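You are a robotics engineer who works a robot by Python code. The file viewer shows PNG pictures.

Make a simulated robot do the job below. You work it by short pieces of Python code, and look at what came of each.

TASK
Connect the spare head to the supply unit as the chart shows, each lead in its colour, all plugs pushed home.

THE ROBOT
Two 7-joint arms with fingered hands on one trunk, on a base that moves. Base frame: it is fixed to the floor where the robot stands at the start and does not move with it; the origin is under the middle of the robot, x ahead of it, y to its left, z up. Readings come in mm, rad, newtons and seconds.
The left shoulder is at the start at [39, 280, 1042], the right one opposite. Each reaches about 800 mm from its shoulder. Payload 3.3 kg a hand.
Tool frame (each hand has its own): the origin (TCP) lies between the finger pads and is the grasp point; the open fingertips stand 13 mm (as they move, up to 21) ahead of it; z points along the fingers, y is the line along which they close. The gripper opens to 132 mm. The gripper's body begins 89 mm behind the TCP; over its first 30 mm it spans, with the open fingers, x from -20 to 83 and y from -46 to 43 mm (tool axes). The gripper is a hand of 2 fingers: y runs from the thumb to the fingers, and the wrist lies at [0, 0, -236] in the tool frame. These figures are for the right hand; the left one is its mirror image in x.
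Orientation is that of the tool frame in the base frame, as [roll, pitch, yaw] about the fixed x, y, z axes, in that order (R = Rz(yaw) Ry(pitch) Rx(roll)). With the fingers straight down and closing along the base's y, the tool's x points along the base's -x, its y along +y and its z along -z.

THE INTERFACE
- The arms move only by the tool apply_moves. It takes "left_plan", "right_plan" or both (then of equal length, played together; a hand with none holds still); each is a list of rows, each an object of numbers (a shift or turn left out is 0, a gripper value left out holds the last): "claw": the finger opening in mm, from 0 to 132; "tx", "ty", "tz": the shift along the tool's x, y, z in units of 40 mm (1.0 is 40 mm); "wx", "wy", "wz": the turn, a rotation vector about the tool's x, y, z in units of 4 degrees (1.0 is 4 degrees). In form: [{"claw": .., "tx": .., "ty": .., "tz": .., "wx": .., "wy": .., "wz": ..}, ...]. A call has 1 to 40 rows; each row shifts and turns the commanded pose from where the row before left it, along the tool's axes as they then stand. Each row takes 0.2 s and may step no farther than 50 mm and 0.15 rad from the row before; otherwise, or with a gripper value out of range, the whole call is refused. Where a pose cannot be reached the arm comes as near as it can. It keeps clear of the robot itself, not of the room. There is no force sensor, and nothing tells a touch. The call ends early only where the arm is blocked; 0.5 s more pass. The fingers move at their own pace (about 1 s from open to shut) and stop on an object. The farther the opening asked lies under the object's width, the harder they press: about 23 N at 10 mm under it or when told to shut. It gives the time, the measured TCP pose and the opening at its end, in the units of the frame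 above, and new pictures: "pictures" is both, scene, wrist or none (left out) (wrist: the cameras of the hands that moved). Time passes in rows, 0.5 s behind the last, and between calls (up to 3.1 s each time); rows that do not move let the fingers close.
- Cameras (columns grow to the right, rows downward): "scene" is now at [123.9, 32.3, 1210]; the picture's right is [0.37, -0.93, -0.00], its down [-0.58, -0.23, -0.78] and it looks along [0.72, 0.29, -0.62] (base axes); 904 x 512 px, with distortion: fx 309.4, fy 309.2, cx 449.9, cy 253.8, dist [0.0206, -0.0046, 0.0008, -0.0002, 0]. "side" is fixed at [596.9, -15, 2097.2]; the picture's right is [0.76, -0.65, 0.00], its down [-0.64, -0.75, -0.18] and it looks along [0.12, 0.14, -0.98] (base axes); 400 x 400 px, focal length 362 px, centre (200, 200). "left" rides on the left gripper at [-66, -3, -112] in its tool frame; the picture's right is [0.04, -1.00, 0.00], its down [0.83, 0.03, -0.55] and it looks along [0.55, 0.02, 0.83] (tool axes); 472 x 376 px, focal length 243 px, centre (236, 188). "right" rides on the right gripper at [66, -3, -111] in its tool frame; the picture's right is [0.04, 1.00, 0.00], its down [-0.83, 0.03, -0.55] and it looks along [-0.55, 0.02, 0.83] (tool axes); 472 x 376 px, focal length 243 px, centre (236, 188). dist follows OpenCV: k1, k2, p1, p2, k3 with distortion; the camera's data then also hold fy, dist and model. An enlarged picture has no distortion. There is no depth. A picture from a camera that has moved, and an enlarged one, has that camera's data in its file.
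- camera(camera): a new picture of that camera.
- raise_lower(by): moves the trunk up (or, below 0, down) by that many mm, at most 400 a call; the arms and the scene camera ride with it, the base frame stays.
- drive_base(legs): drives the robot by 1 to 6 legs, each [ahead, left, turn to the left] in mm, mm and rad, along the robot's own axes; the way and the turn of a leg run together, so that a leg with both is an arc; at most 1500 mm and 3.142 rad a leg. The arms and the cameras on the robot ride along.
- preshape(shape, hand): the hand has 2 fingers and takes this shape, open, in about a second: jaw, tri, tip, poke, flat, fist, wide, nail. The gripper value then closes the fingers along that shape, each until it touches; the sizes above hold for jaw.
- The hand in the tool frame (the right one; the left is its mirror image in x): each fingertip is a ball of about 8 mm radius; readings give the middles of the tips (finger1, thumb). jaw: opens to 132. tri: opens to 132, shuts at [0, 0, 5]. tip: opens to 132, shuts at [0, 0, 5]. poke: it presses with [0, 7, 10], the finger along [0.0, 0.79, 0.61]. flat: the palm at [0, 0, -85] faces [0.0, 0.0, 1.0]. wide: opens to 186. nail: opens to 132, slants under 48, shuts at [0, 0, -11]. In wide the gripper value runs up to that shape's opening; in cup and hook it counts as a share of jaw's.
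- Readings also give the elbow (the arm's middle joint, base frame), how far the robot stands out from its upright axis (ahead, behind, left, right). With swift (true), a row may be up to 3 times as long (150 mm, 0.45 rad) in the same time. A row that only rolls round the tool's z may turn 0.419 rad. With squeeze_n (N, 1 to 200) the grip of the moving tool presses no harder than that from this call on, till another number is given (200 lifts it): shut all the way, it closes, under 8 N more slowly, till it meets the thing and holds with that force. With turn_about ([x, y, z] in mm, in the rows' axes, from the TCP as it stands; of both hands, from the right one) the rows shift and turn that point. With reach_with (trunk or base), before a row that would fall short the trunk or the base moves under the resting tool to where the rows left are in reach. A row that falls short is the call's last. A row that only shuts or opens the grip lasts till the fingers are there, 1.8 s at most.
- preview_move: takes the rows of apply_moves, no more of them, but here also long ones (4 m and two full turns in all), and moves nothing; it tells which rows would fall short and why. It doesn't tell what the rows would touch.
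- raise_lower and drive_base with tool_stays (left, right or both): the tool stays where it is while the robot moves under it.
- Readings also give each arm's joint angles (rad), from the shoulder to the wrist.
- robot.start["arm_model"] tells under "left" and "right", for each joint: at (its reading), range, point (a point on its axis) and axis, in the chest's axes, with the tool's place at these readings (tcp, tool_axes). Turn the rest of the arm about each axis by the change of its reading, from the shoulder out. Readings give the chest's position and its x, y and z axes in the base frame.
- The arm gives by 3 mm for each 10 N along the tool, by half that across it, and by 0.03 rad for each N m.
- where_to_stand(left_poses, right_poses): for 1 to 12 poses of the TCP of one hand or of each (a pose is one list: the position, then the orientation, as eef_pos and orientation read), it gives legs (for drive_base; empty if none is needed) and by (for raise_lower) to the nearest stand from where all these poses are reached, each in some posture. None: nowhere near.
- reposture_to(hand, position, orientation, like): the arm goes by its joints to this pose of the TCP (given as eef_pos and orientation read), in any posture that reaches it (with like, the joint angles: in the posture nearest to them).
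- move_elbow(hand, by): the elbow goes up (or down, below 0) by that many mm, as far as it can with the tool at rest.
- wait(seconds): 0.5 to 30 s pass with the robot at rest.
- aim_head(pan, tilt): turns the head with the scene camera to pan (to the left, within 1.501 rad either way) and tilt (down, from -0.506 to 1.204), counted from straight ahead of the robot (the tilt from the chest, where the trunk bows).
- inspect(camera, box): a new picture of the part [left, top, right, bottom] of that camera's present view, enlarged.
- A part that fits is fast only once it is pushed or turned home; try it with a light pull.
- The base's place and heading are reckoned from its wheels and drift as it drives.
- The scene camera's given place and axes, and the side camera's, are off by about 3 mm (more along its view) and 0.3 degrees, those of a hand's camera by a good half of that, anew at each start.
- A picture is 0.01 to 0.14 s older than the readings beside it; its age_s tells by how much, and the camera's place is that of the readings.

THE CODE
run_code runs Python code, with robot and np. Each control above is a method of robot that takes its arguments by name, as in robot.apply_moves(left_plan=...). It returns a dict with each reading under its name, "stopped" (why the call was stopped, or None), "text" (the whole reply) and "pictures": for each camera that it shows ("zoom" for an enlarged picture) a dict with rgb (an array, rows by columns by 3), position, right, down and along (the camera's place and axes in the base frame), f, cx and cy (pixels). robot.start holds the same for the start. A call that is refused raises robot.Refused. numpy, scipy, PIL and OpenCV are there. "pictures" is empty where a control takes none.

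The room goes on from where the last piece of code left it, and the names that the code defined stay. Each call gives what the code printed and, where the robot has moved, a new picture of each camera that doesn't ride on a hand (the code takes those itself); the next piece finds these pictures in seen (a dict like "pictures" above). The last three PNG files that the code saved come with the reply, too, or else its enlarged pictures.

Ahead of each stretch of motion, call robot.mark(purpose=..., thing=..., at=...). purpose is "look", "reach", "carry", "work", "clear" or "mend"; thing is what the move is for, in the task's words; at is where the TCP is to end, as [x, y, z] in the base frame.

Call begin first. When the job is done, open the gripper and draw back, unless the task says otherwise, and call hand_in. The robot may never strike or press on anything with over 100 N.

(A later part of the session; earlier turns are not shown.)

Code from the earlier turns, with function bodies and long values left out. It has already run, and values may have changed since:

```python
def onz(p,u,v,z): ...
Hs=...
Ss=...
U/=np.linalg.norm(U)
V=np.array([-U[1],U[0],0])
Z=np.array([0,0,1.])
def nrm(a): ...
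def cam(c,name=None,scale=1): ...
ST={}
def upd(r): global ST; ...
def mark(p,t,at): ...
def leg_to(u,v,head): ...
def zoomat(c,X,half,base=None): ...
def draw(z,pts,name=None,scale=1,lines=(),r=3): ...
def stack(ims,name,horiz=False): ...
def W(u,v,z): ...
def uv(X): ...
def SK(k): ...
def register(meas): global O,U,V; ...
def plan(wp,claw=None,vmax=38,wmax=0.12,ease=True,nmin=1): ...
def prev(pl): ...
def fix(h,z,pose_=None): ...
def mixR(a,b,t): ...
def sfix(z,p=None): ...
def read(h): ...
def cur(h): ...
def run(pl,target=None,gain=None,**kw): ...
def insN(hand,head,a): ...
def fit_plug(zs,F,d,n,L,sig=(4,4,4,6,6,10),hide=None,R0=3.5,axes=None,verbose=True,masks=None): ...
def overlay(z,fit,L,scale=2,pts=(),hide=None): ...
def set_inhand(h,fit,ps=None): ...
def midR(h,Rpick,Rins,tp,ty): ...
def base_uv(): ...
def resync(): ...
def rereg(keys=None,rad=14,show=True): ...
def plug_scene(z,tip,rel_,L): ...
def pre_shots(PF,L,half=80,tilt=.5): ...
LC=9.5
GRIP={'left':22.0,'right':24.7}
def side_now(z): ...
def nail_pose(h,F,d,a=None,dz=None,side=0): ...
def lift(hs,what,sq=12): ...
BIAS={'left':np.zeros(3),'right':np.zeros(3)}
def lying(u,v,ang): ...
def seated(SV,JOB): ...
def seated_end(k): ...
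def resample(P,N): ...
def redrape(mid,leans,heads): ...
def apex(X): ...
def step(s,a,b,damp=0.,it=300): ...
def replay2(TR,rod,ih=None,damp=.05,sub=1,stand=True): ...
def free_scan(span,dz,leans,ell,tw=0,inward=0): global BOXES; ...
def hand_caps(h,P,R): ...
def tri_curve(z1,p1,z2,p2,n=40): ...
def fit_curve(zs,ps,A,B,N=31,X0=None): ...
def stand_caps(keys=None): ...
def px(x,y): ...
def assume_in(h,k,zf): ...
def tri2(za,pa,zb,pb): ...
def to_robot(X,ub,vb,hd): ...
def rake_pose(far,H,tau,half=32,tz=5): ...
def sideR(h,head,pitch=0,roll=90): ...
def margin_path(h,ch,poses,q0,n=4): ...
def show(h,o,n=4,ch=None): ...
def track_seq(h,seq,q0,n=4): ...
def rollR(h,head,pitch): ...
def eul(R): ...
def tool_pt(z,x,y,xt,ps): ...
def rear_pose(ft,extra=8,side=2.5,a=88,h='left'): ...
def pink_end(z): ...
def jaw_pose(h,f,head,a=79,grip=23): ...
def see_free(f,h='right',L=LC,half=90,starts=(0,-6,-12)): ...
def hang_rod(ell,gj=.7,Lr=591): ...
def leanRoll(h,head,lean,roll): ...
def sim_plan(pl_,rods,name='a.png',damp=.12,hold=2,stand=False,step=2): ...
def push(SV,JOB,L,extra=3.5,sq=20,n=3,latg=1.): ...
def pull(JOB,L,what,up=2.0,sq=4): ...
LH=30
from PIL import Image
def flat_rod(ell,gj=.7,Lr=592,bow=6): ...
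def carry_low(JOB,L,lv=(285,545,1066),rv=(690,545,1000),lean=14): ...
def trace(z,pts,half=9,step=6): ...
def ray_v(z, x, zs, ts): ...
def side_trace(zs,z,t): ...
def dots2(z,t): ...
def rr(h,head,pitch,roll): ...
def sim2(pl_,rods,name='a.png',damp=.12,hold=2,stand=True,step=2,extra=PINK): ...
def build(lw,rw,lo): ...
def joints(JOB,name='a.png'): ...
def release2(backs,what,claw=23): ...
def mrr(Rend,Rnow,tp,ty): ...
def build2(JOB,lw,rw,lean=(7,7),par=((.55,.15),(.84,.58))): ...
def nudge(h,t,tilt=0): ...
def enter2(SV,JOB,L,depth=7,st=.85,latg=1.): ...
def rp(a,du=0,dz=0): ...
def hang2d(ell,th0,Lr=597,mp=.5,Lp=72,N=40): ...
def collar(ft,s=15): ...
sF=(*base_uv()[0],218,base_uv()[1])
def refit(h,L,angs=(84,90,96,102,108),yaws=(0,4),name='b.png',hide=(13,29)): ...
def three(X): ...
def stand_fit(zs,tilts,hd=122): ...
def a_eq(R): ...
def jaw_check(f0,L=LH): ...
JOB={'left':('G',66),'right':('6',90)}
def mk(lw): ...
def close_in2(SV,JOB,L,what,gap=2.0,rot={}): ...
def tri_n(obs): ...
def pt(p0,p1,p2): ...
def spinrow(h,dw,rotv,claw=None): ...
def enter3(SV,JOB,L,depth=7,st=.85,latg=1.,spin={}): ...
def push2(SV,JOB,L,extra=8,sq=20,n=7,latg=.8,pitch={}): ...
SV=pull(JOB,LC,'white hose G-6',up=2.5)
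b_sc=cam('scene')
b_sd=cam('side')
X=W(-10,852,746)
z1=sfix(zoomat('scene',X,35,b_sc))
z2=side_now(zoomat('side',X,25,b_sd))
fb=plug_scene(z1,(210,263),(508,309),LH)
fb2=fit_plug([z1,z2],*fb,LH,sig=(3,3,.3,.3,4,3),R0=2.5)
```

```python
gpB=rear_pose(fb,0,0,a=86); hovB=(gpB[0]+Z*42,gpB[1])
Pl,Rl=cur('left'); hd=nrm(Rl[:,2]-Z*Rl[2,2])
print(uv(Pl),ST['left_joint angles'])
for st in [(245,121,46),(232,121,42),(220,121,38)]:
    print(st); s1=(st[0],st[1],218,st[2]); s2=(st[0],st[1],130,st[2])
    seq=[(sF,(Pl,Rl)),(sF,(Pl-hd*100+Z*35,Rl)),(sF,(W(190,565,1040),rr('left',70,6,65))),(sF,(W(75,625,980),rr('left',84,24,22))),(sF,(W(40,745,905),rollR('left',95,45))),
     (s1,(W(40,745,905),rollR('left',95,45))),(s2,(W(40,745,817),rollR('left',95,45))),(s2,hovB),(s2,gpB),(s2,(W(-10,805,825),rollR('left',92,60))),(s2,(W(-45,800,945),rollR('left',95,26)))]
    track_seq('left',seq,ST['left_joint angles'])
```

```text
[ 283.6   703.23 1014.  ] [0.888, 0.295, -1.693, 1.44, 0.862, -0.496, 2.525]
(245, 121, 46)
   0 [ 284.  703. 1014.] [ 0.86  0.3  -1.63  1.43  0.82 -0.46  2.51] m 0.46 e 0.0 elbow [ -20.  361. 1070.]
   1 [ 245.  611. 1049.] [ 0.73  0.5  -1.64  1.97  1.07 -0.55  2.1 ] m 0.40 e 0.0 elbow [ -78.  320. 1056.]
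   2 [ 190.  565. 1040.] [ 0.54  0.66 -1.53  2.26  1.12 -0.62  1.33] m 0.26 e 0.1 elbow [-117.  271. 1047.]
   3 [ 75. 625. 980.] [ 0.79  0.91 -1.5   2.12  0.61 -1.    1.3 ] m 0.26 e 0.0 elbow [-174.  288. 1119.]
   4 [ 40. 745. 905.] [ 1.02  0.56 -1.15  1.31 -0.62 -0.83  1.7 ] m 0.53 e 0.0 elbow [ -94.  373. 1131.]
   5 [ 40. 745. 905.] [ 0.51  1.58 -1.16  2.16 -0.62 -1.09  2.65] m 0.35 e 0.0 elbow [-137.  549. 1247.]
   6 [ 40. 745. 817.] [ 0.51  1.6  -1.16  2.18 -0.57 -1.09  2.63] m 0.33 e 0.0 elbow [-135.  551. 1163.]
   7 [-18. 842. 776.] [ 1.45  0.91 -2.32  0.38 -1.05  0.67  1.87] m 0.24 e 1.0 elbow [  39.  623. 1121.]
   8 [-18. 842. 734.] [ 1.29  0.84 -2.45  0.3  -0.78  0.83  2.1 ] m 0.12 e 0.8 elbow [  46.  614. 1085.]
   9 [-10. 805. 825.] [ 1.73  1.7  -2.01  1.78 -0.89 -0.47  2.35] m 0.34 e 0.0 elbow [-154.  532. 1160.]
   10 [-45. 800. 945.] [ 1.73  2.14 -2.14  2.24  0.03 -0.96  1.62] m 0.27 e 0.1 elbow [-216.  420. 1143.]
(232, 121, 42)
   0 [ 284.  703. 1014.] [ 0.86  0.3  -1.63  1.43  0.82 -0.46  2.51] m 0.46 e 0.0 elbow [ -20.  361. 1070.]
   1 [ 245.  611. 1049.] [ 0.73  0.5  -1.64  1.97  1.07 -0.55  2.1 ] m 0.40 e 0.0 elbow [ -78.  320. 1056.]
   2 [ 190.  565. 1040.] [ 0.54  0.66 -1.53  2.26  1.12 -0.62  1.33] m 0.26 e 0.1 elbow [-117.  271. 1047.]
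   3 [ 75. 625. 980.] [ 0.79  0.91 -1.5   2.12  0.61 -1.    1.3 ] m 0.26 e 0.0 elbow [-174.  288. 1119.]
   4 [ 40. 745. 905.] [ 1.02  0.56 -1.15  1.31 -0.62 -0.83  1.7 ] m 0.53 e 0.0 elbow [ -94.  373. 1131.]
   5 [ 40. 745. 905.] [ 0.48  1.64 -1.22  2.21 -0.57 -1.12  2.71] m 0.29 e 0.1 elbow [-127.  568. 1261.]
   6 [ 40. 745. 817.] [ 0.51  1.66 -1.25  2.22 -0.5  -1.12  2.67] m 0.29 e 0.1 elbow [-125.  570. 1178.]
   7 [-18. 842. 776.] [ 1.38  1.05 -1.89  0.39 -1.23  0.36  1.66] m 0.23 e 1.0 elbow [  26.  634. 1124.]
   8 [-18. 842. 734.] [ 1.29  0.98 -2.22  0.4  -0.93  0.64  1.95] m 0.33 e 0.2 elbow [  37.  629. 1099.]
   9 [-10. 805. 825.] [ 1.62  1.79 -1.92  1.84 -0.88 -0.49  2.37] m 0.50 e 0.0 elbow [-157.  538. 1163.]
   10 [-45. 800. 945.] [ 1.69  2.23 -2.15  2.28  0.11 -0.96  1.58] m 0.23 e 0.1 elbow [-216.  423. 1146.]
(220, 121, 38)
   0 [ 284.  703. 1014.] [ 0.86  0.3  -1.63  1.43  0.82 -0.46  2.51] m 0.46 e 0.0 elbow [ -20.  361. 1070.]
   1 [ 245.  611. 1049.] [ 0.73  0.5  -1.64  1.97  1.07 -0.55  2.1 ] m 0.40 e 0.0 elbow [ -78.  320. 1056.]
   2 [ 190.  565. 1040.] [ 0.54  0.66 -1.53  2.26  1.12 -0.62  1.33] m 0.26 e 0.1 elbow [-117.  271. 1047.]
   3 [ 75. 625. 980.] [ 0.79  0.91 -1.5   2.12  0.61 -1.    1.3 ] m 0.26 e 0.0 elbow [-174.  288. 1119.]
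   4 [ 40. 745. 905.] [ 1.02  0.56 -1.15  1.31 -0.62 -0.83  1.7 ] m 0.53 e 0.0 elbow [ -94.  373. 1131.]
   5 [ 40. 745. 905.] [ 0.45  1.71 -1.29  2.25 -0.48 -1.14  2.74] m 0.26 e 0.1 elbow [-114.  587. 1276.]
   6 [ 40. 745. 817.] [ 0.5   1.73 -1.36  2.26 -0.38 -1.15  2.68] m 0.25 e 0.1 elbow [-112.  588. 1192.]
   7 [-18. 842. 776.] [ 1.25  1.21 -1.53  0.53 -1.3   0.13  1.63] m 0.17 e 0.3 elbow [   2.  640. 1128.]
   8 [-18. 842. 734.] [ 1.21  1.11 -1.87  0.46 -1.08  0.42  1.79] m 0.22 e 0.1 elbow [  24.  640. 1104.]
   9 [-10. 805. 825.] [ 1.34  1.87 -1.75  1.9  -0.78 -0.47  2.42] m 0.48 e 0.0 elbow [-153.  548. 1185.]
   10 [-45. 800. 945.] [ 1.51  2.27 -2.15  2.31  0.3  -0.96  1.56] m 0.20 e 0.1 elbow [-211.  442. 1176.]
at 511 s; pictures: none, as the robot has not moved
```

```python
Pl,Rl=cur('left'); hl=nrm(Rl[:,2]-Z*Rl[2,2]); Pr,Rr=cur('right'); hr=nrm(Rr[:,2]-Z*Rr[2,2])
wp={'left':[(Pl-hl*40+Z*7,Rl),(Pl-hl*100+Z*33,Rl),(W(190,565,1040),rr('left',70,6,65)),(W(75,625,980),rr('left',84,24,22)),(W(40,745,905),rollR('left',95,45))],
    'right':[(Pr-hr*26+Z*3,Rr),(Pr-hr*64+Z*14,Rr),(W(515,575,925),insN('right',96,78)),(W(498,525,940),insN('right',114,77)),(W(490,505,945),insN('right',122,76))]}
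pl_=plan(wp,vmax=36)
pl_['left_plan']=[{'claw':23}]+pl_['left_plan']; pl_['right_plan']=[{'claw':21}]+pl_['right_plan']
for r_ in pl_['left_plan'][8:]: r_['claw']=26
for r_ in pl_['right_plan'][8:]: r_['claw']=30
t_=robot.preview_move(**pl_)['text']; print(len(pl_['left_plan']),t_[:200]); assert t_.startswith('every')
mark('clear','white hose G-6',wp['left'][-1][0])
run(pl_,gain=0.7,squeeze_n=200)
b=sfix(cam('scene')); z=zoomat('scene',W(420,700,1000),150,b); Image.fromarray(np.array(z['rgb']).astype(np.uint8)).save('a.png')
```

```text
22 every row is in reach
left fingertips at the last pose, as now bent (base frame): [[413.0, 602.0, 922.0], [405.0, 586.0, 903.0]]
right fingertips at the last pose, as now bent (base frame): [[690.0, 1
left read [ 40.5 744.7 904.4] lag [ 0.5 -0.3 -0.6] rot [ 0.1 -0.1 -0.1] grip 25.4 q [ 1.15  0.58 -1.39  1.34 -0.64 -0.77  1.91]
right read [489.5 506.4 946.2] lag [-0.5  1.4  1.2] rot [ 0.1 -0.1  0.1] grip 29.4 q [-0.42  0.54 -0.24  2.22 -0.17 -0.26  1.94]
at 516 s; pictures: scene, side, a.png
```

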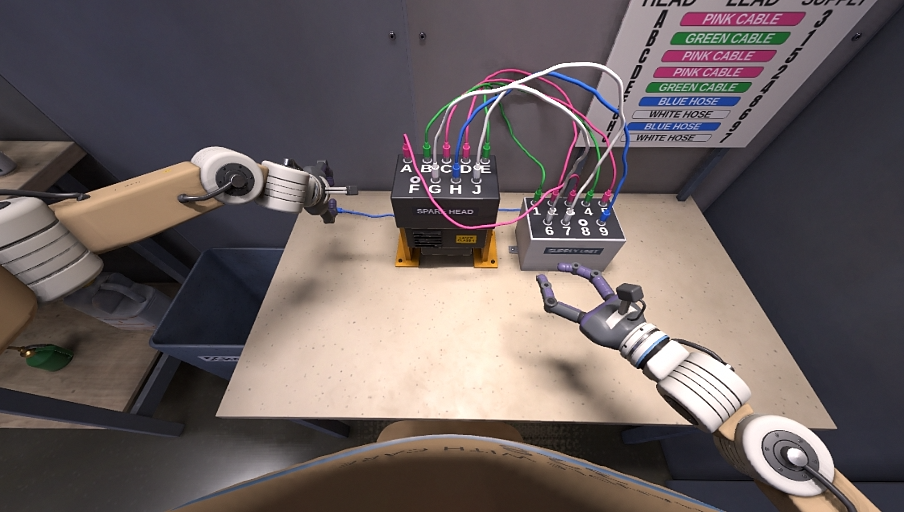

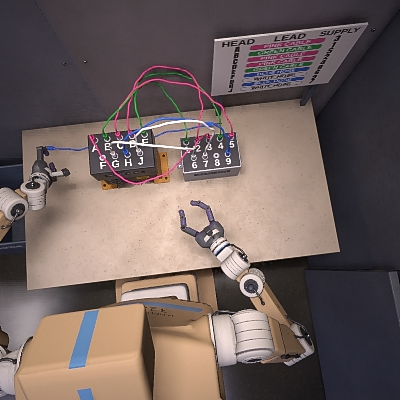

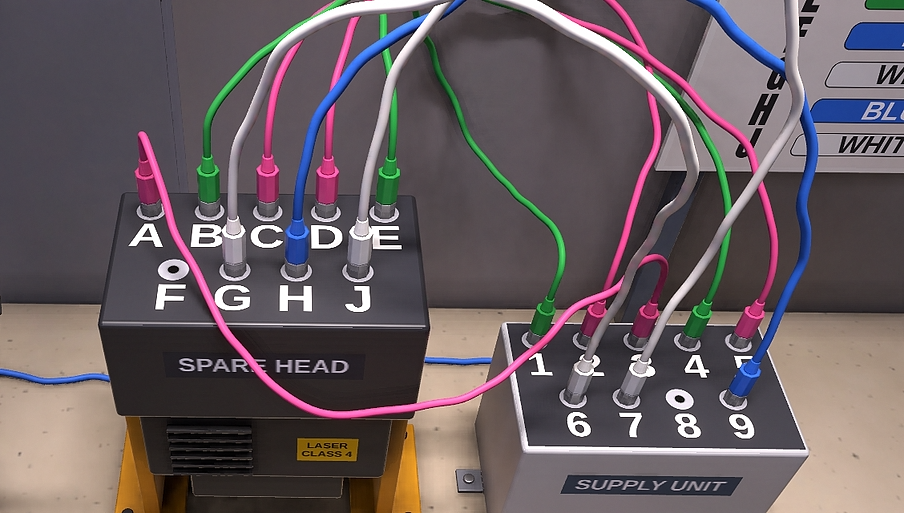

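```python
mark('reach','blue hose F-8',gpB[0])
r=upd(robot.drive_base(legs=[leg_to(220,121,38)],tool_stays='left')); print(r['stopped'],r['text'][:200]); resync()
r=upd(robot.raise_lower(by=-88)); print(r['stopped']); resync()
print(base_uv(),uv(read('left')[0]),uv(read('right')[0]),ST['left_joint angles'])
b0=sfix(cam('scene')); b_sd=cam('side')
zh=sfix(zoomat('scene',SK('H')+V*20-U*20,90,b0)); zs=sfix(zoomat('scene',SK('8')+V*20-U*20,70,b0))
stack([draw(zh,[SK(k) for k in Hs]),draw(zs,[SK(k) for k in Ss])],'a.png')
```

```text
None time_s: 524.4
left_eef_pos: [449.6, 591.8, 905.4]
left_orientation: [2.359, 0.001, 2.637]
left_grip_width: 25.4
left_shape: nail
left_fingertips: [[0.2, 20.6, -10.1], [0.1, -20.6, -11.2]]
left_joint a
None
(array([213.24, 120.18]), np.float64(34.36410202527835)) [ 75.2  755.28 818.5 ] [624.15 192.56 859.2 ] [0.361, 1.717, -1.19, 2.274, -0.508, -1.154, 2.789]
at 526 s; pictures: scene, side, a.png
```

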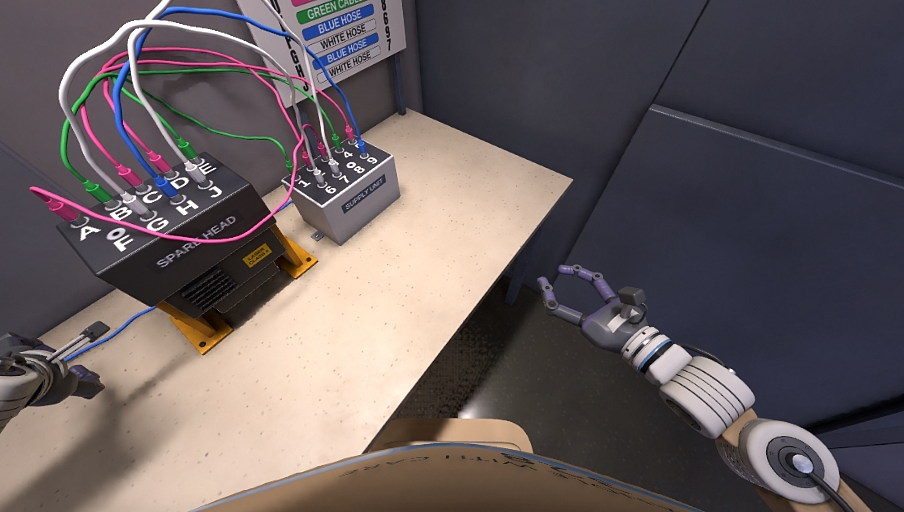

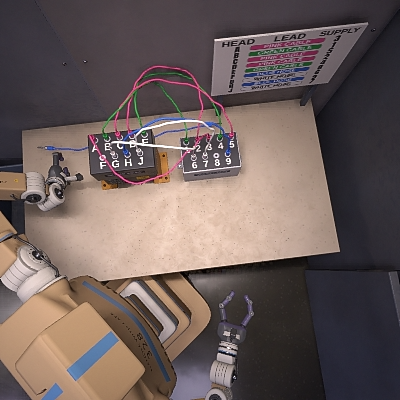

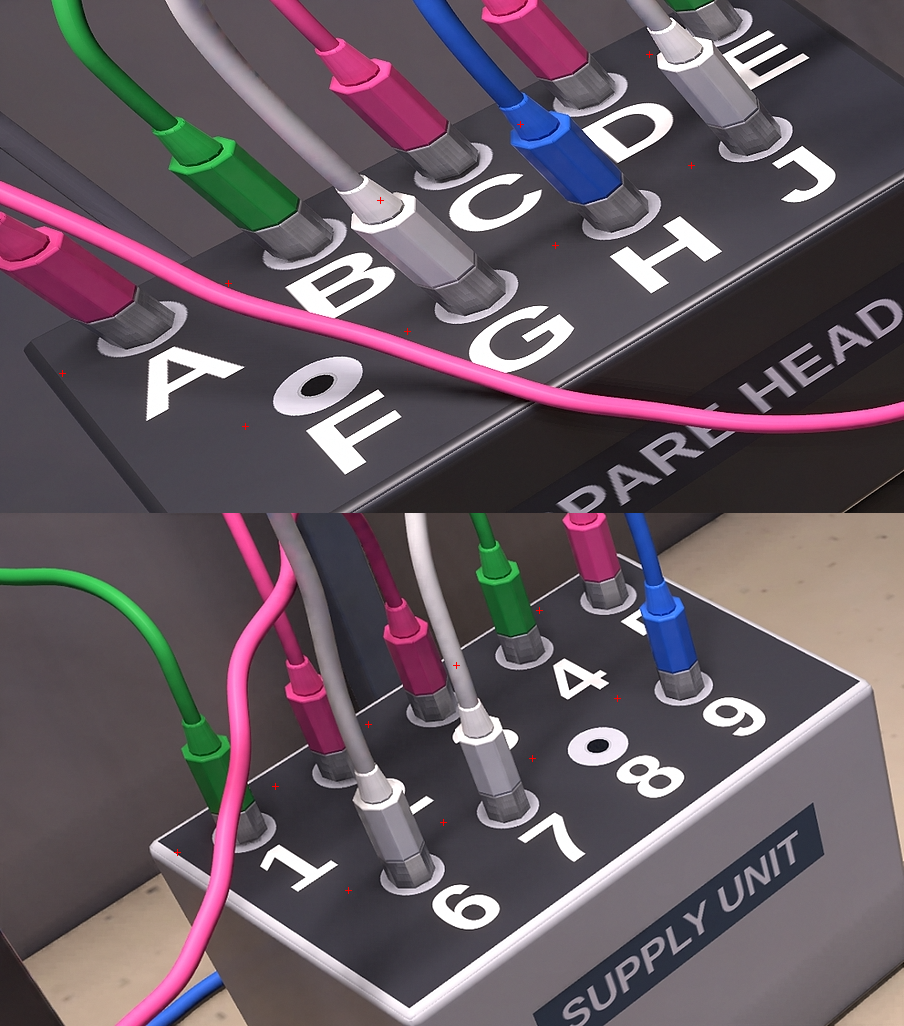

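```python
register({'F':onz(zh,318,386,SK('F')[2]),'8':onz(zs,597,746-513,SK('8')[2])})
rereg(keys=['F','8'],rad=5)
print(uv(read('left')[0]),base_uv())
fb=lying(-39.8,845.0,169.1)
gpB=rear_pose(fb,0,0,a=86); hovB=(gpB[0]+Z*42,gpB[1])
wp={'left':[(W(5,805,805),midR('left',cur('left')[1],gpB[1],.55,.55) if False else mixR(cur('left')[1],gpB[1],.6)),hovB]}
pl_=plan(wp,vmax=26); prev(pl_)
st=(*base_uv()[0],130,base_uv()[1]); track_seq('left',[(st,p) for p in [cur('left')]+wp['left']+[gpB]],ST['left_joint angles'])
```

```text
frame [  0.08 -12.63   0.  ] -32.21400723635456 res {'F': [-0.2, -0.0], '8': [0.2, 0.0]}
frame [ -0.02 -11.74   0.  ] -32.282639945641485 res {'F': [-0.2, -0.0], '8': [0.2, 0.0]}
base (array([215.57, 119.2 ]), np.float64(36.35064029107033))
[ 55.6  749.13 818.5 ] (array([215.57, 119.2 ]), np.float64(36.35064029107033))
rows 9 | every row is in reach
left fingertips at the last pose, as now bent (base frame): [[451.0, 723.0, 786.0], [422.0, 692.0, 786.0]]
   0 [ 56. 749. 818.] [ 0.43  1.73 -1.27  2.26 -0.42 -1.14  2.72] m 0.25 e 0.1 elbow [-100.  597. 1194.]
   1 [  5. 805. 805.] [ 0.53  1.77 -1.08  1.71 -0.81 -0.19  2.43] m 0.29 e 0.1 elbow [-103.  593. 1208.]
   2 [-18. 841. 776.] [ 1.14  1.26 -1.34  0.54 -1.33  0.05  1.6 ] m 0.14 e 0.3 elbow [  -2.  640. 1126.]
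   3 [-18. 841. 734.] [ 1.14  1.16 -1.72  0.47 -1.12  0.35  1.73] m 0.19 e 0.1 elbow [  21.  641. 1104.]
at 526 s; pictures: scene, side, a.png
```

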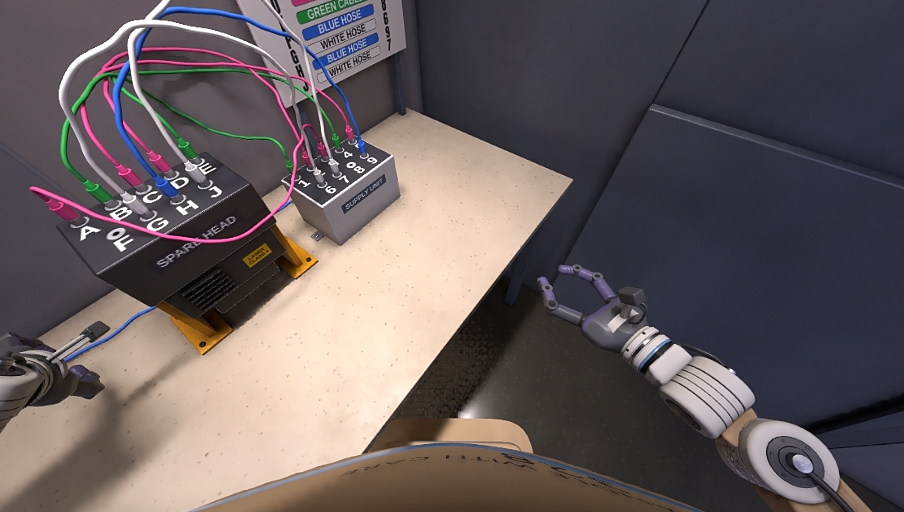

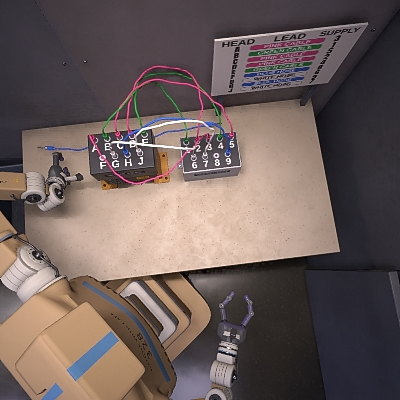

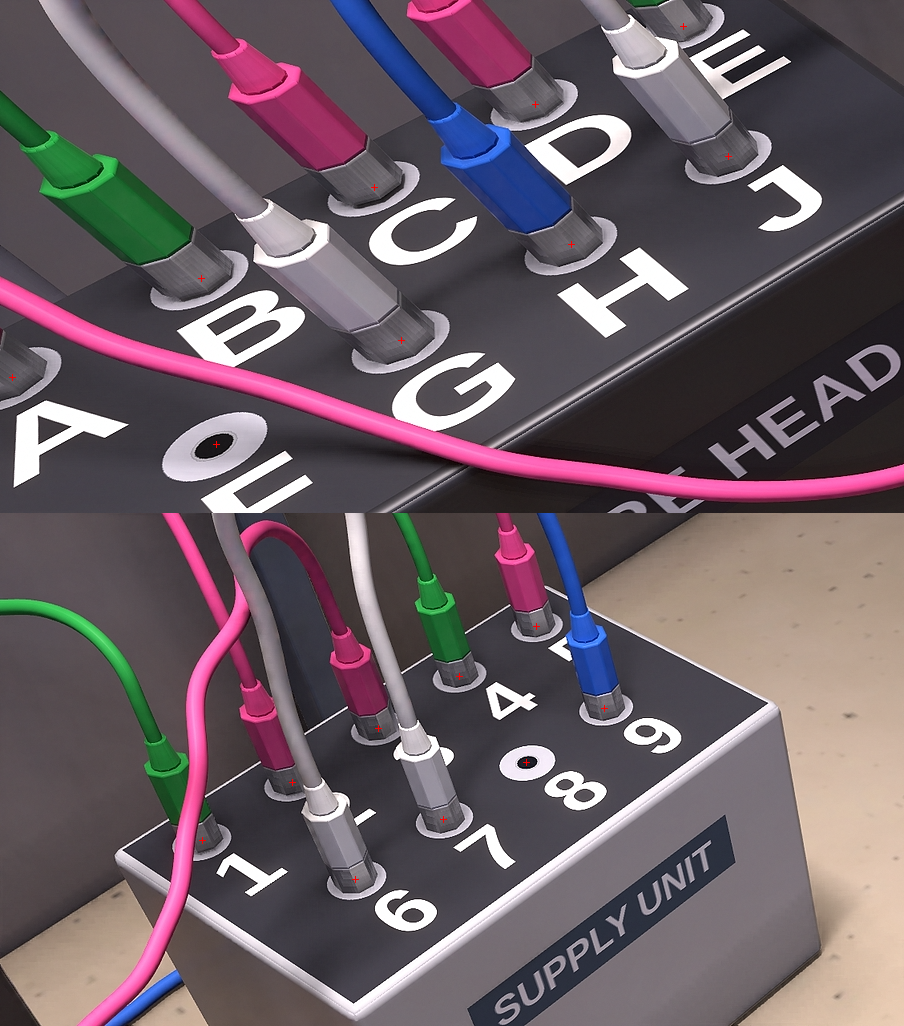

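```python
mark('reach','blue hose F-8',gpB[0])
run(pl_)
PF={'left':fb}; zz=pre_shots(PF,LH,half=90)
```

```text
left read [-16.  842.8 773.8] lag [ 2.   1.5 -2.3] rot [0.  0.1 0.2] grip 25.4 q [ 0.92  1.24 -0.81  0.48 -1.42 -0.26  1.46]
fit dp [-1.3  1.9  1.  -0.5 -0.4 -3.3] n [159] rms 0.57
fit dp [ 0.1  0.  -0.2 -0.2 -0.  -0.8] n [153] rms 0.48
left face [-38.98 843.09 746.33] ang 168.7 n [-0.   -0.07  1.  ]
at 529 s; pictures: scene, side, b.png
```

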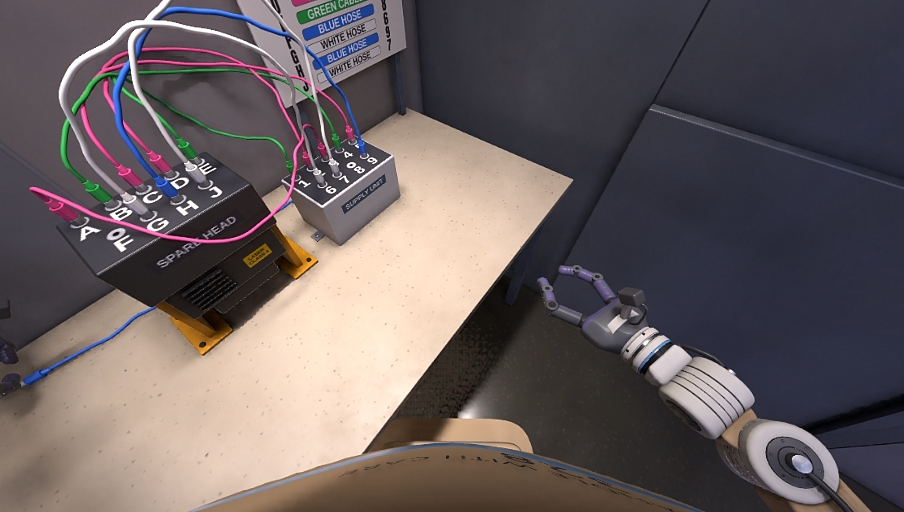

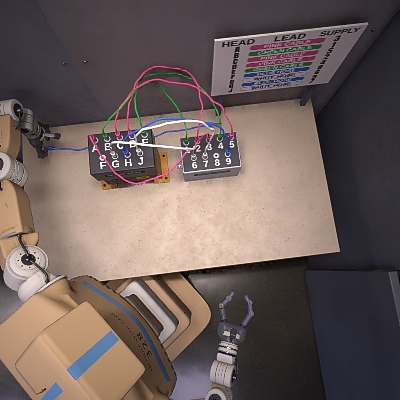

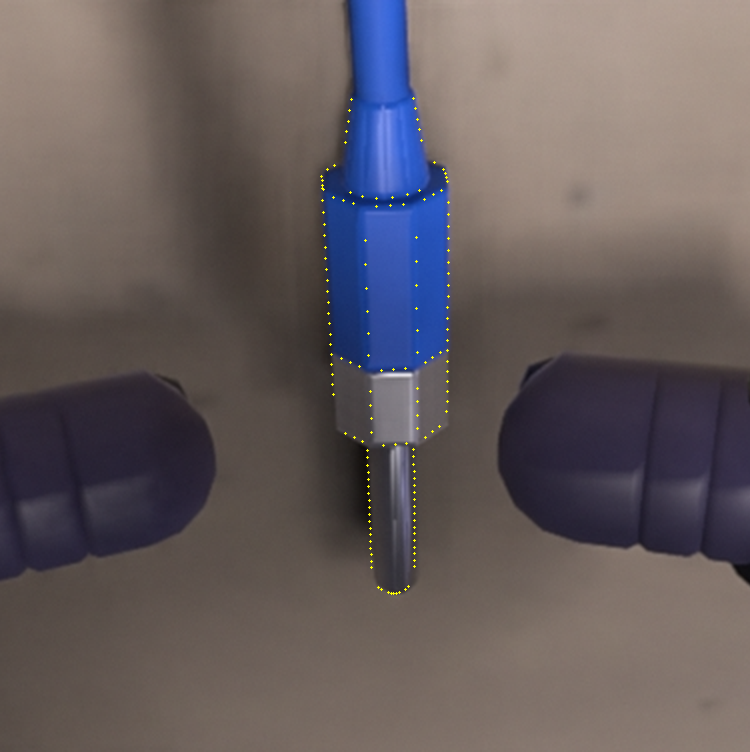

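```python
gp=nail_pose('left',*PF['left'][:2],a=86); gp=(gp[0]-Z*(uv(gp[0])[2]-735.5),gp[1]); print(uv(gp[0]),uv(cur('left')[0]))
pl_=plan({'left':[(gp[0]+Z*9,gp[1]),gp]},vmax=10); t_=robot.preview_move(**pl_)['text']; print(t_[:200]); assert t_.startswith('every')
run(pl_)
ps=read('left'); set_inhand('left',PF['left'],ps)
z=fix('left',zoomat('left',PF['left'][0]-PF['left'][1]*10,100,fix('left',cam('left'),ps)),ps)
ft=fit_plug([z],*PF['left'],LH,sig=(3,3,2,.5,5,4),R0=3); set_inhand('left',ft,ps); overlay(z,ft,LH).save('b.png')
```

```text
[-17.15 839.24 735.5 ] [-16.57 842.34 774.5 ]
every row is in reach
left fingertips at the last pose, as now bent (base frame): [[449.0, 721.0, 747.0], [420.0, 690.0, 747.0]]
left read [-15.5 837.5 737.1] lag [ 1.7 -1.7  1.6] rot [-0.1  0.1 -0. ] grip 26.2 q [ 0.9   1.14 -0.86  0.3  -1.31 -0.2   1.35]
left in hand: face [24.7  0.8 -7.5] a 86.7 yaw -0.0 | grip 24.9 behind face, e 3.1
fit dp [-0.6  0.3  0.8  0.2  0.3  0.9] n [147] rms 0.44
left in hand: face [24.2  0.3 -8.3] a 86.4 yaw -0.4 | grip 24.4 behind face, e 2.3
at 530 s; pictures: scene, side, b.png
```

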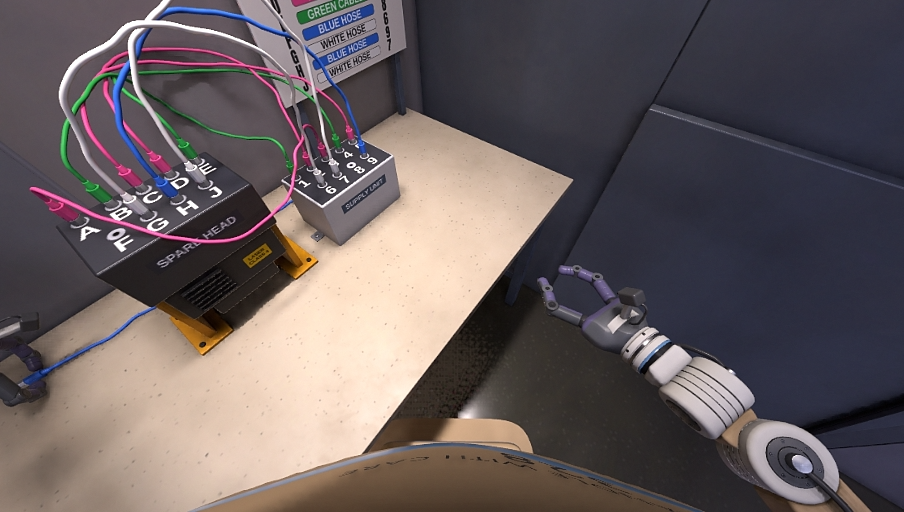

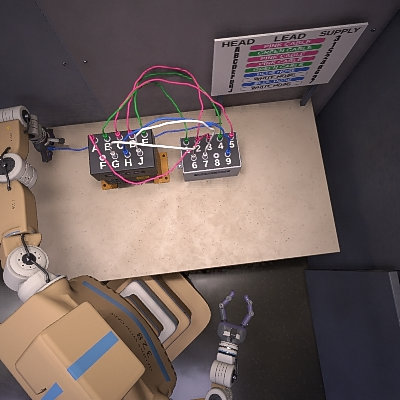

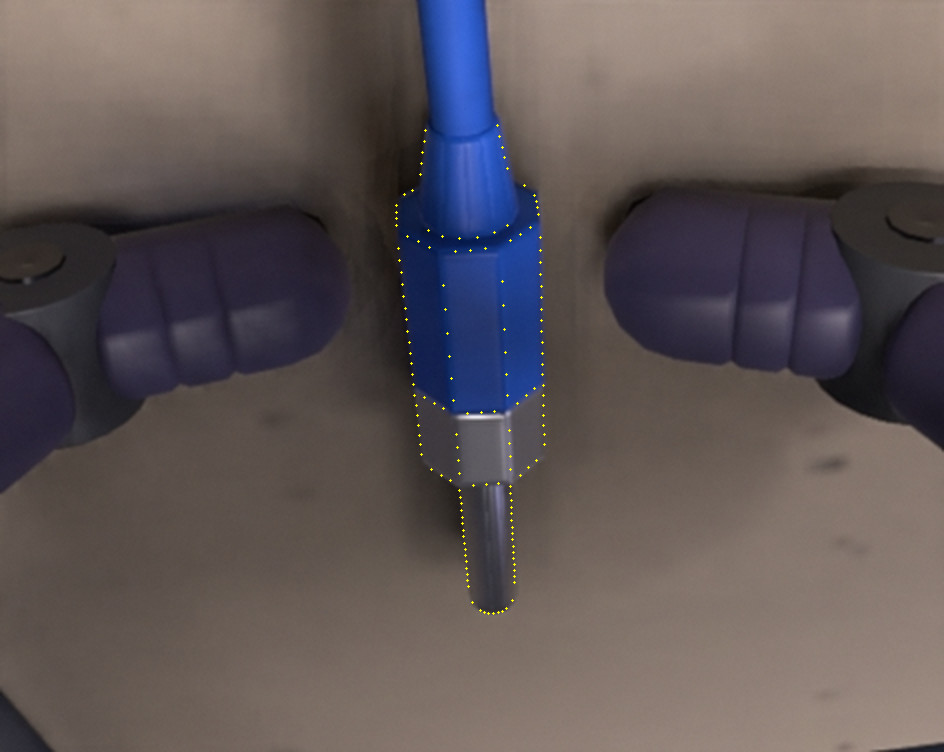

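```python
run({'left_plan':[{'claw':0}]},squeeze_n=5.5)
lift(['left'],'blue hose F-8',sq=14)
GRIP['left']=24.2
refit('left',LH,angs=(80,86,92),yaws=(0,4))
b_sd=cam('side'); z=side_now(zoomat('side',W(330,830,745),125,b_sd)); Image.fromarray(np.array(z['rgb']).astype(np.uint8)).resize((1000,1000),Image.LANCZOS).save('a.png')
```

```text
left read [-15.2 839.1 737.1] lag [ 1.9 -0.1  1.6] rot [0.1 0.1 0.1] grip 14.4 q [ 0.92  1.13 -0.87  0.28 -1.3  -0.2   1.34]
left read [-15.5 839.3 757.8] lag [-0.4  0.   0.3] rot [0.  0.1 0. ] grip 11.2 q [ 0.88  1.21 -0.81  0.45 -1.37 -0.24  1.44]
left read [-15.1 839.4 757.6] lag [0.1 0.2 0. ] rot [-0.1  0.1  0. ] grip 10.1 q [ 0.88  1.2  -0.81  0.45 -1.37 -0.24  1.44]
[(80, 0.75), (80, 0.57), (86, 0.75), (86, 0.75), (92, 0.75), (92, 0.75)]
left in hand: face [ 23.4  -0.9 -10.2] a 88.9 yaw -0.9 | grip 23.4 behind face, e 1.3
at 533 s; pictures: scene, side, b.png, a.png
```

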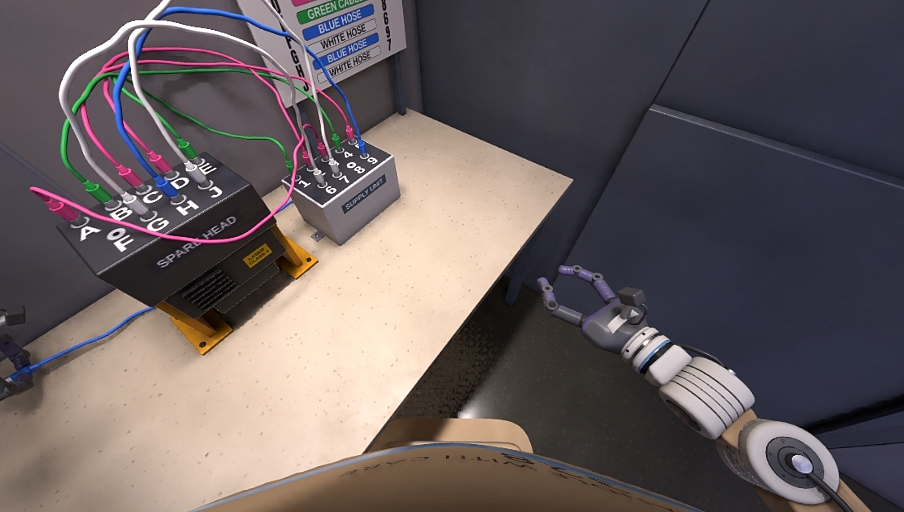

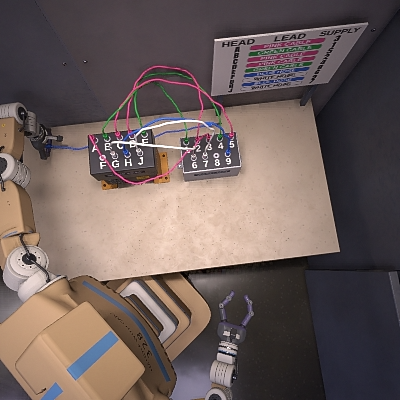

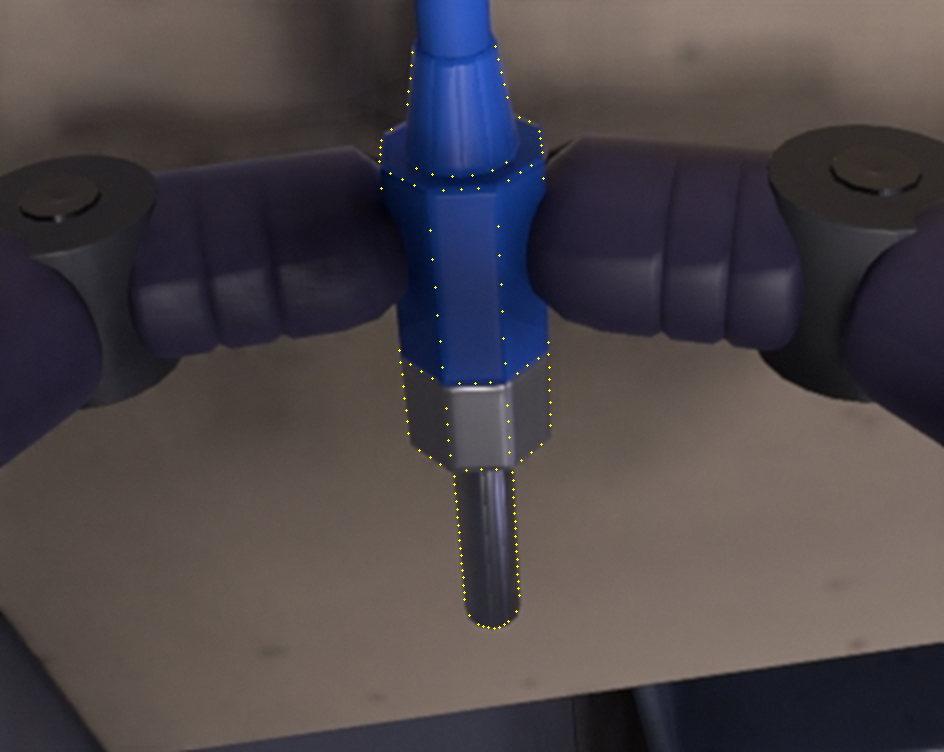

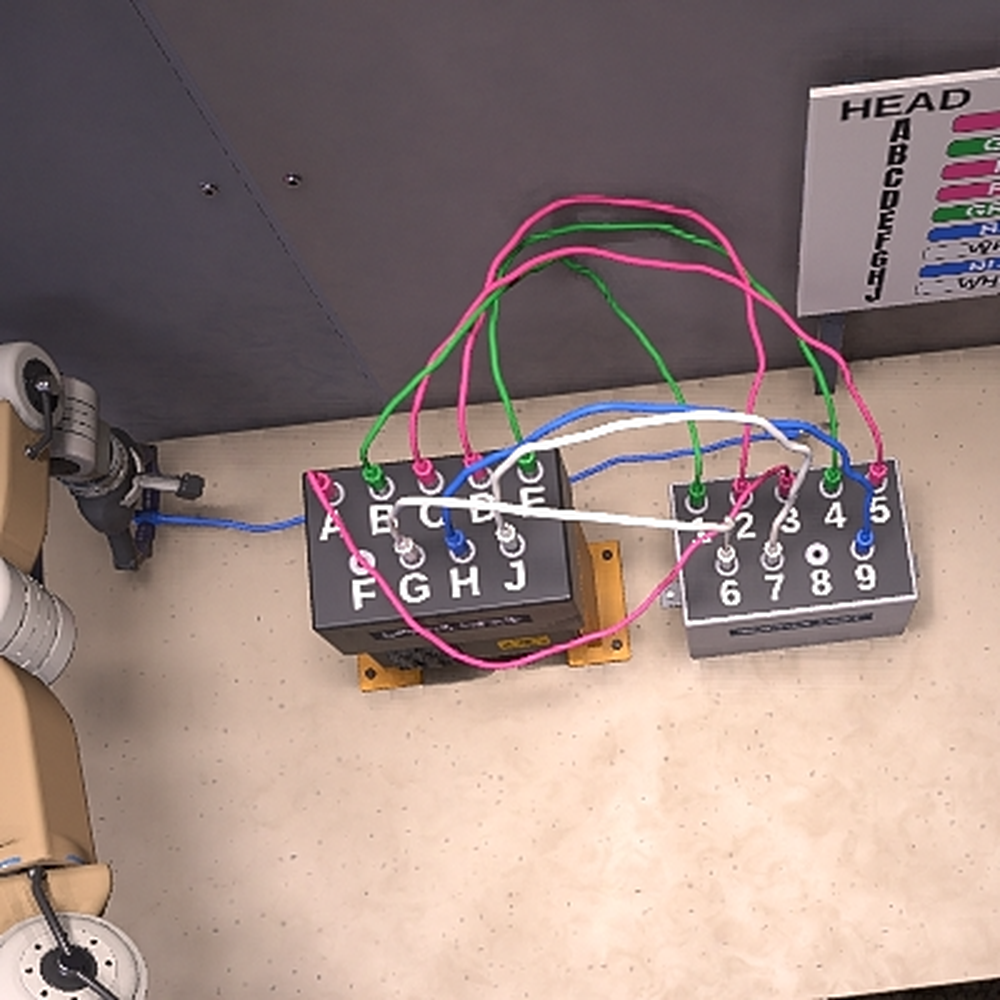

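```python
st=(*base_uv()[0],130,base_uv()[1]); st2=(st[0],st[1],218,st[3])
for pitch,roll in ((0,-30),(3,-32)):
    P1=(W(-12,808,825),rollR('left',92,60)); P2=(W(-45,800,945),rr('left',95,24,-5))
    P2u=(W(-45,800,1033),P2[1])
    L1=(W(-70,797,1210),rr('left',95,8,-18)); L2=(W(-75,795,1408),rr('left',93,pitch,roll))
    C1=(W(-72,690,1412),rr('left',88,pitch,roll)); C2=(W(-15,612,1412),rr('left',80,pitch,roll)); C3=(W(200,568,1402),rr('left',68,pitch,roll))
    seq=[(st,cur('left')),(st,P1),(st,P2),(st2,P2u),(sF,P2u),(sF,L1),(sF,L2),(sF,C1),(sF,C2),(sF,C3)]
    track_seq('left',seq,ST['left_joint angles']); print([np.round(a_eq(p[1]),2).tolist() for s,p in seq])
```

```text
0 [-15. 839. 758.] [ 1.07  1.22 -1.29  0.48 -1.29  0.05  1.57] m 0.12 e 0.2 elbow [   6.  640. 1114.]
   1 [-12. 808. 825.] [ 0.96  1.89 -1.54  1.9  -0.63 -0.43  2.49] m 0.40 e 0.0 elbow [-138.  561. 1214.]
   2 [-45. 800. 945.] [ 1.22  2.15 -2.22  2.31  0.78 -0.95  1.37] m 0.21 e 0.2 elbow [-189.  487. 1211.]
   3 [ -45.  800. 1033.] [ 1.09  2.09 -2.18  2.3   0.85 -0.98  1.39] m 0.21 e 0.1 elbow [-184.  501. 1307.]
   4 [ -45.  800. 1033.] [ 1.42  0.8  -1.72  1.42 -0.19 -0.66  1.72] m 0.32 e 0.1 elbow [-152.  365. 1220.]
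   5 [ -70.  797. 1210.] [ 1.67  0.97 -1.71  1.63 -0.14 -0.72  1.44] m 0.84 e 0.0 elbow [-187.  333. 1273.]
   6 [ -75.  795. 1408.] [ 2.02  0.91 -1.59  1.47 -0.49 -0.55  1.31] m 0.88 e 0.0 elbow [-175.  329. 1344.]
   7 [ -72.  690. 1412.] [ 2.14  1.21 -1.51  1.92 -0.72 -0.54  1.48] m 0.59 e 0.0 elbow [-223.  256. 1330.]
   8 [ -15.  612. 1412.] [ 2.26  1.3  -1.44  2.24 -0.92 -0.48  1.73] m 0.27 e 0.0 elbow [-234.  226. 1329.]
   9 [ 200.  568. 1402.] [ 2.53  0.64 -1.65  2.4  -1.16 -0.7   2.54] m 0.10 e 0.2 elbow [-111.  296. 1464.]
[[175.96, 1.0], [180.0, 0.87], [168.92, 0.41], [168.92, 0.41], [168.92, 0.41], [114.46, 0.34], [90.0, 0.5], [90.0, 0.5], [90.0, 0.5], [90.0, 0.5]]
   0 [-15. 839. 758.] [ 1.07  1.22 -1.29  0.48 -1.29  0.05  1.57] m 0.12 e 0.2 elbow [   6.  640. 1114.]
   1 [-12. 808. 825.] [ 0.96  1.89 -1.54  1.9  -0.63 -0.43  2.49] m 0.40 e 0.0 elbow [-138.  561. 1214.]
   2 [-45. 800. 945.] [ 1.22  2.15 -2.22  2.31  0.78 -0.95  1.37] m 0.21 e 0.2 elbow [-189.  487. 1211.]
   3 [ -45.  800. 1033.] [ 1.09  2.09 -2.18  2.3   0.85 -0.98  1.39] m 0.21 e 0.1 elbow [-184.  501. 1307.]
   4 [ -45.  800. 1033.] [ 1.42  0.8  -1.72  1.42 -0.19 -0.66  1.72] m 0.32 e 0.1 elbow [-152.  365. 1220.]
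   5 [ -70.  797. 1210.] [ 1.67  0.97 -1.71  1.63 -0.14 -0.72  1.44] m 0.84 e 0.0 elbow [-187.  333. 1273.]
   6 [ -75.  795. 1408.] [ 2.05  0.89 -1.58  1.43 -0.59 -0.51  1.31] m 0.87 e 0.0 elbow [-170.  331. 1353.]
   7 [ -72.  690. 1412.] [ 2.18  1.18 -1.5   1.89 -0.82 -0.5   1.49] m 0.63 e 0.0 elbow [-219.  260. 1339.]
   8 [ -15.  612. 1412.] [ 2.3   1.27 -1.44  2.2  -1.01 -0.42  1.74] m 0.31 e 0.0 elbow [-230.  230. 1339.]
   9 [ 200.  568. 1402.] [ 2.55  0.64 -1.63  2.37 -1.16 -0.61  2.48] m 0.14 e 0.2 elbow [-113.  292. 1465.]
[[175.96, 1.0], [180.0, 0.87], [168.92, 0.41], [168.92, 0.41], [168.92, 0.41], [114.46, 0.34], [95.65, 0.53], [95.65, 0.53], [95.65, 0.53], [95.65, 0.53]]
at 533 s; pictures: none, as the robot has not moved
```

```python
pl_=plan({'left':[P1,P2]},vmax=30); t_=robot.preview_move(**pl_)['text']; print(t_[:200]); assert t_.startswith('every')
mark('carry','blue hose F-8',P2u[0]); run(pl_)
r=upd(robot.raise_lower(by=88)); print(r['stopped']); resync()
refit('left',LH,angs=(84,92,100),yaws=(0,4))
print(uv(read('left')[0]),uv(read('right')[0]),base_uv())
```

```text
every row is in reach
left fingertips at the last pose, as now bent (base frame): [[388.0, 682.0, 961.0], [381.0, 674.0, 939.0]]
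left read [-44.7 798.5 945.5] lag [ 0.3 -1.5  0.5] rot [-0.3  0.2  0.2] grip 9.5 q [ 0.33  1.96 -1.83  2.32  1.32 -1.    1.42]
None
[(84, 0.54), (84, 0.52), (92, 0.65), (92, 0.65), (100, 0.65), (100, 0.65)]
left in hand: face [ 23.5   0.2 -13.2] a 96.4 yaw 1.7 | grip 23.5 behind face, e 1.4
[ -44.15  799.19 1033.6 ] [623.15 206.12 945.7 ] (array([215.57, 119.2 ]), np.float64(36.35064029107033))
at 538 s; pictures: scene, side, b.png
```

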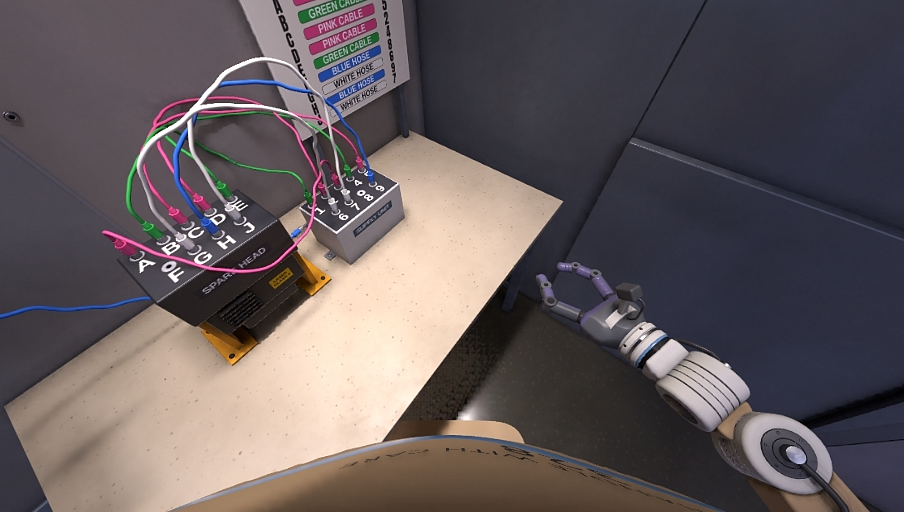

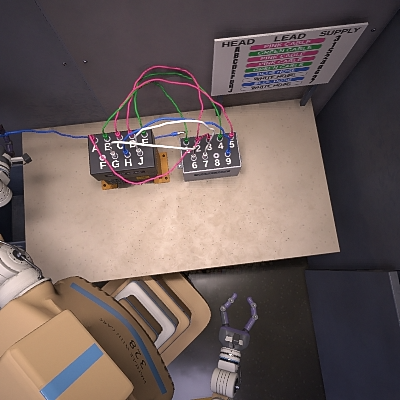

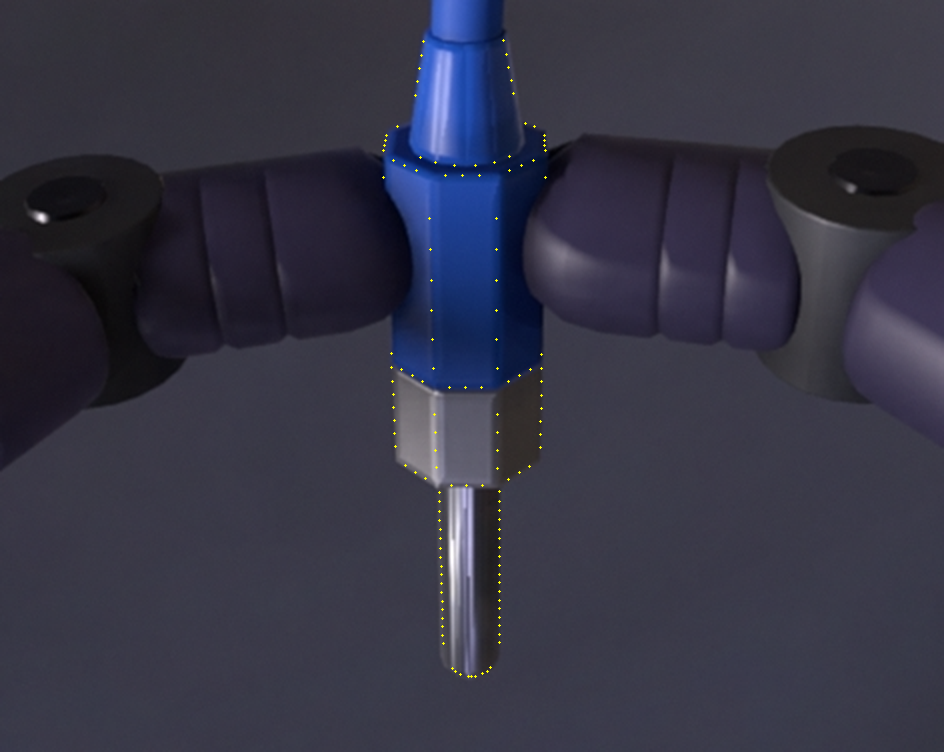

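```python
mark('carry','blue hose F-8',read('left')[0])
r=upd(robot.drive_base(legs=[leg_to(320,126,90)],tool_stays='left')); print(r['stopped']); resync()
print(base_uv(),uv(read('left')[0]),uv(read('right')[0]),ST['left_joint angles'])
b0=sfix(cam('scene')); b_sd=cam('side')
zh=sfix(zoomat('scene',SK('H')+V*20-U*20,90,b0)); zs=sfix(zoomat('scene',SK('8')+V*20-U*20,70,b0))
stack([draw(zh,[SK(k) for k in Hs]),draw(zs,[SK(k) for k in Ss])],'a.png')
refit('left',LH,angs=(92,100,108),yaws=(0,4))
```

```text
None
(array([324.75, 129.5 ]), np.float64(91.8702506392471)) [ -59.98  787.54 1033.1 ] [487.25 511.67 946.  ] [0.948, 0.773, -0.967, 1.463, -0.239, -0.744, 1.236]
[(92, 0.6), (92, 0.6), (100, 0.62), (100, 0.62), (108, 0.65), (108, 0.65)]
left in hand: face [ 23.4   0.3 -15.5] a 103.3 yaw 2.7 | grip 23.5 behind face, e 2.1
at 547 s; pictures: scene, side, a.png, b.png
```

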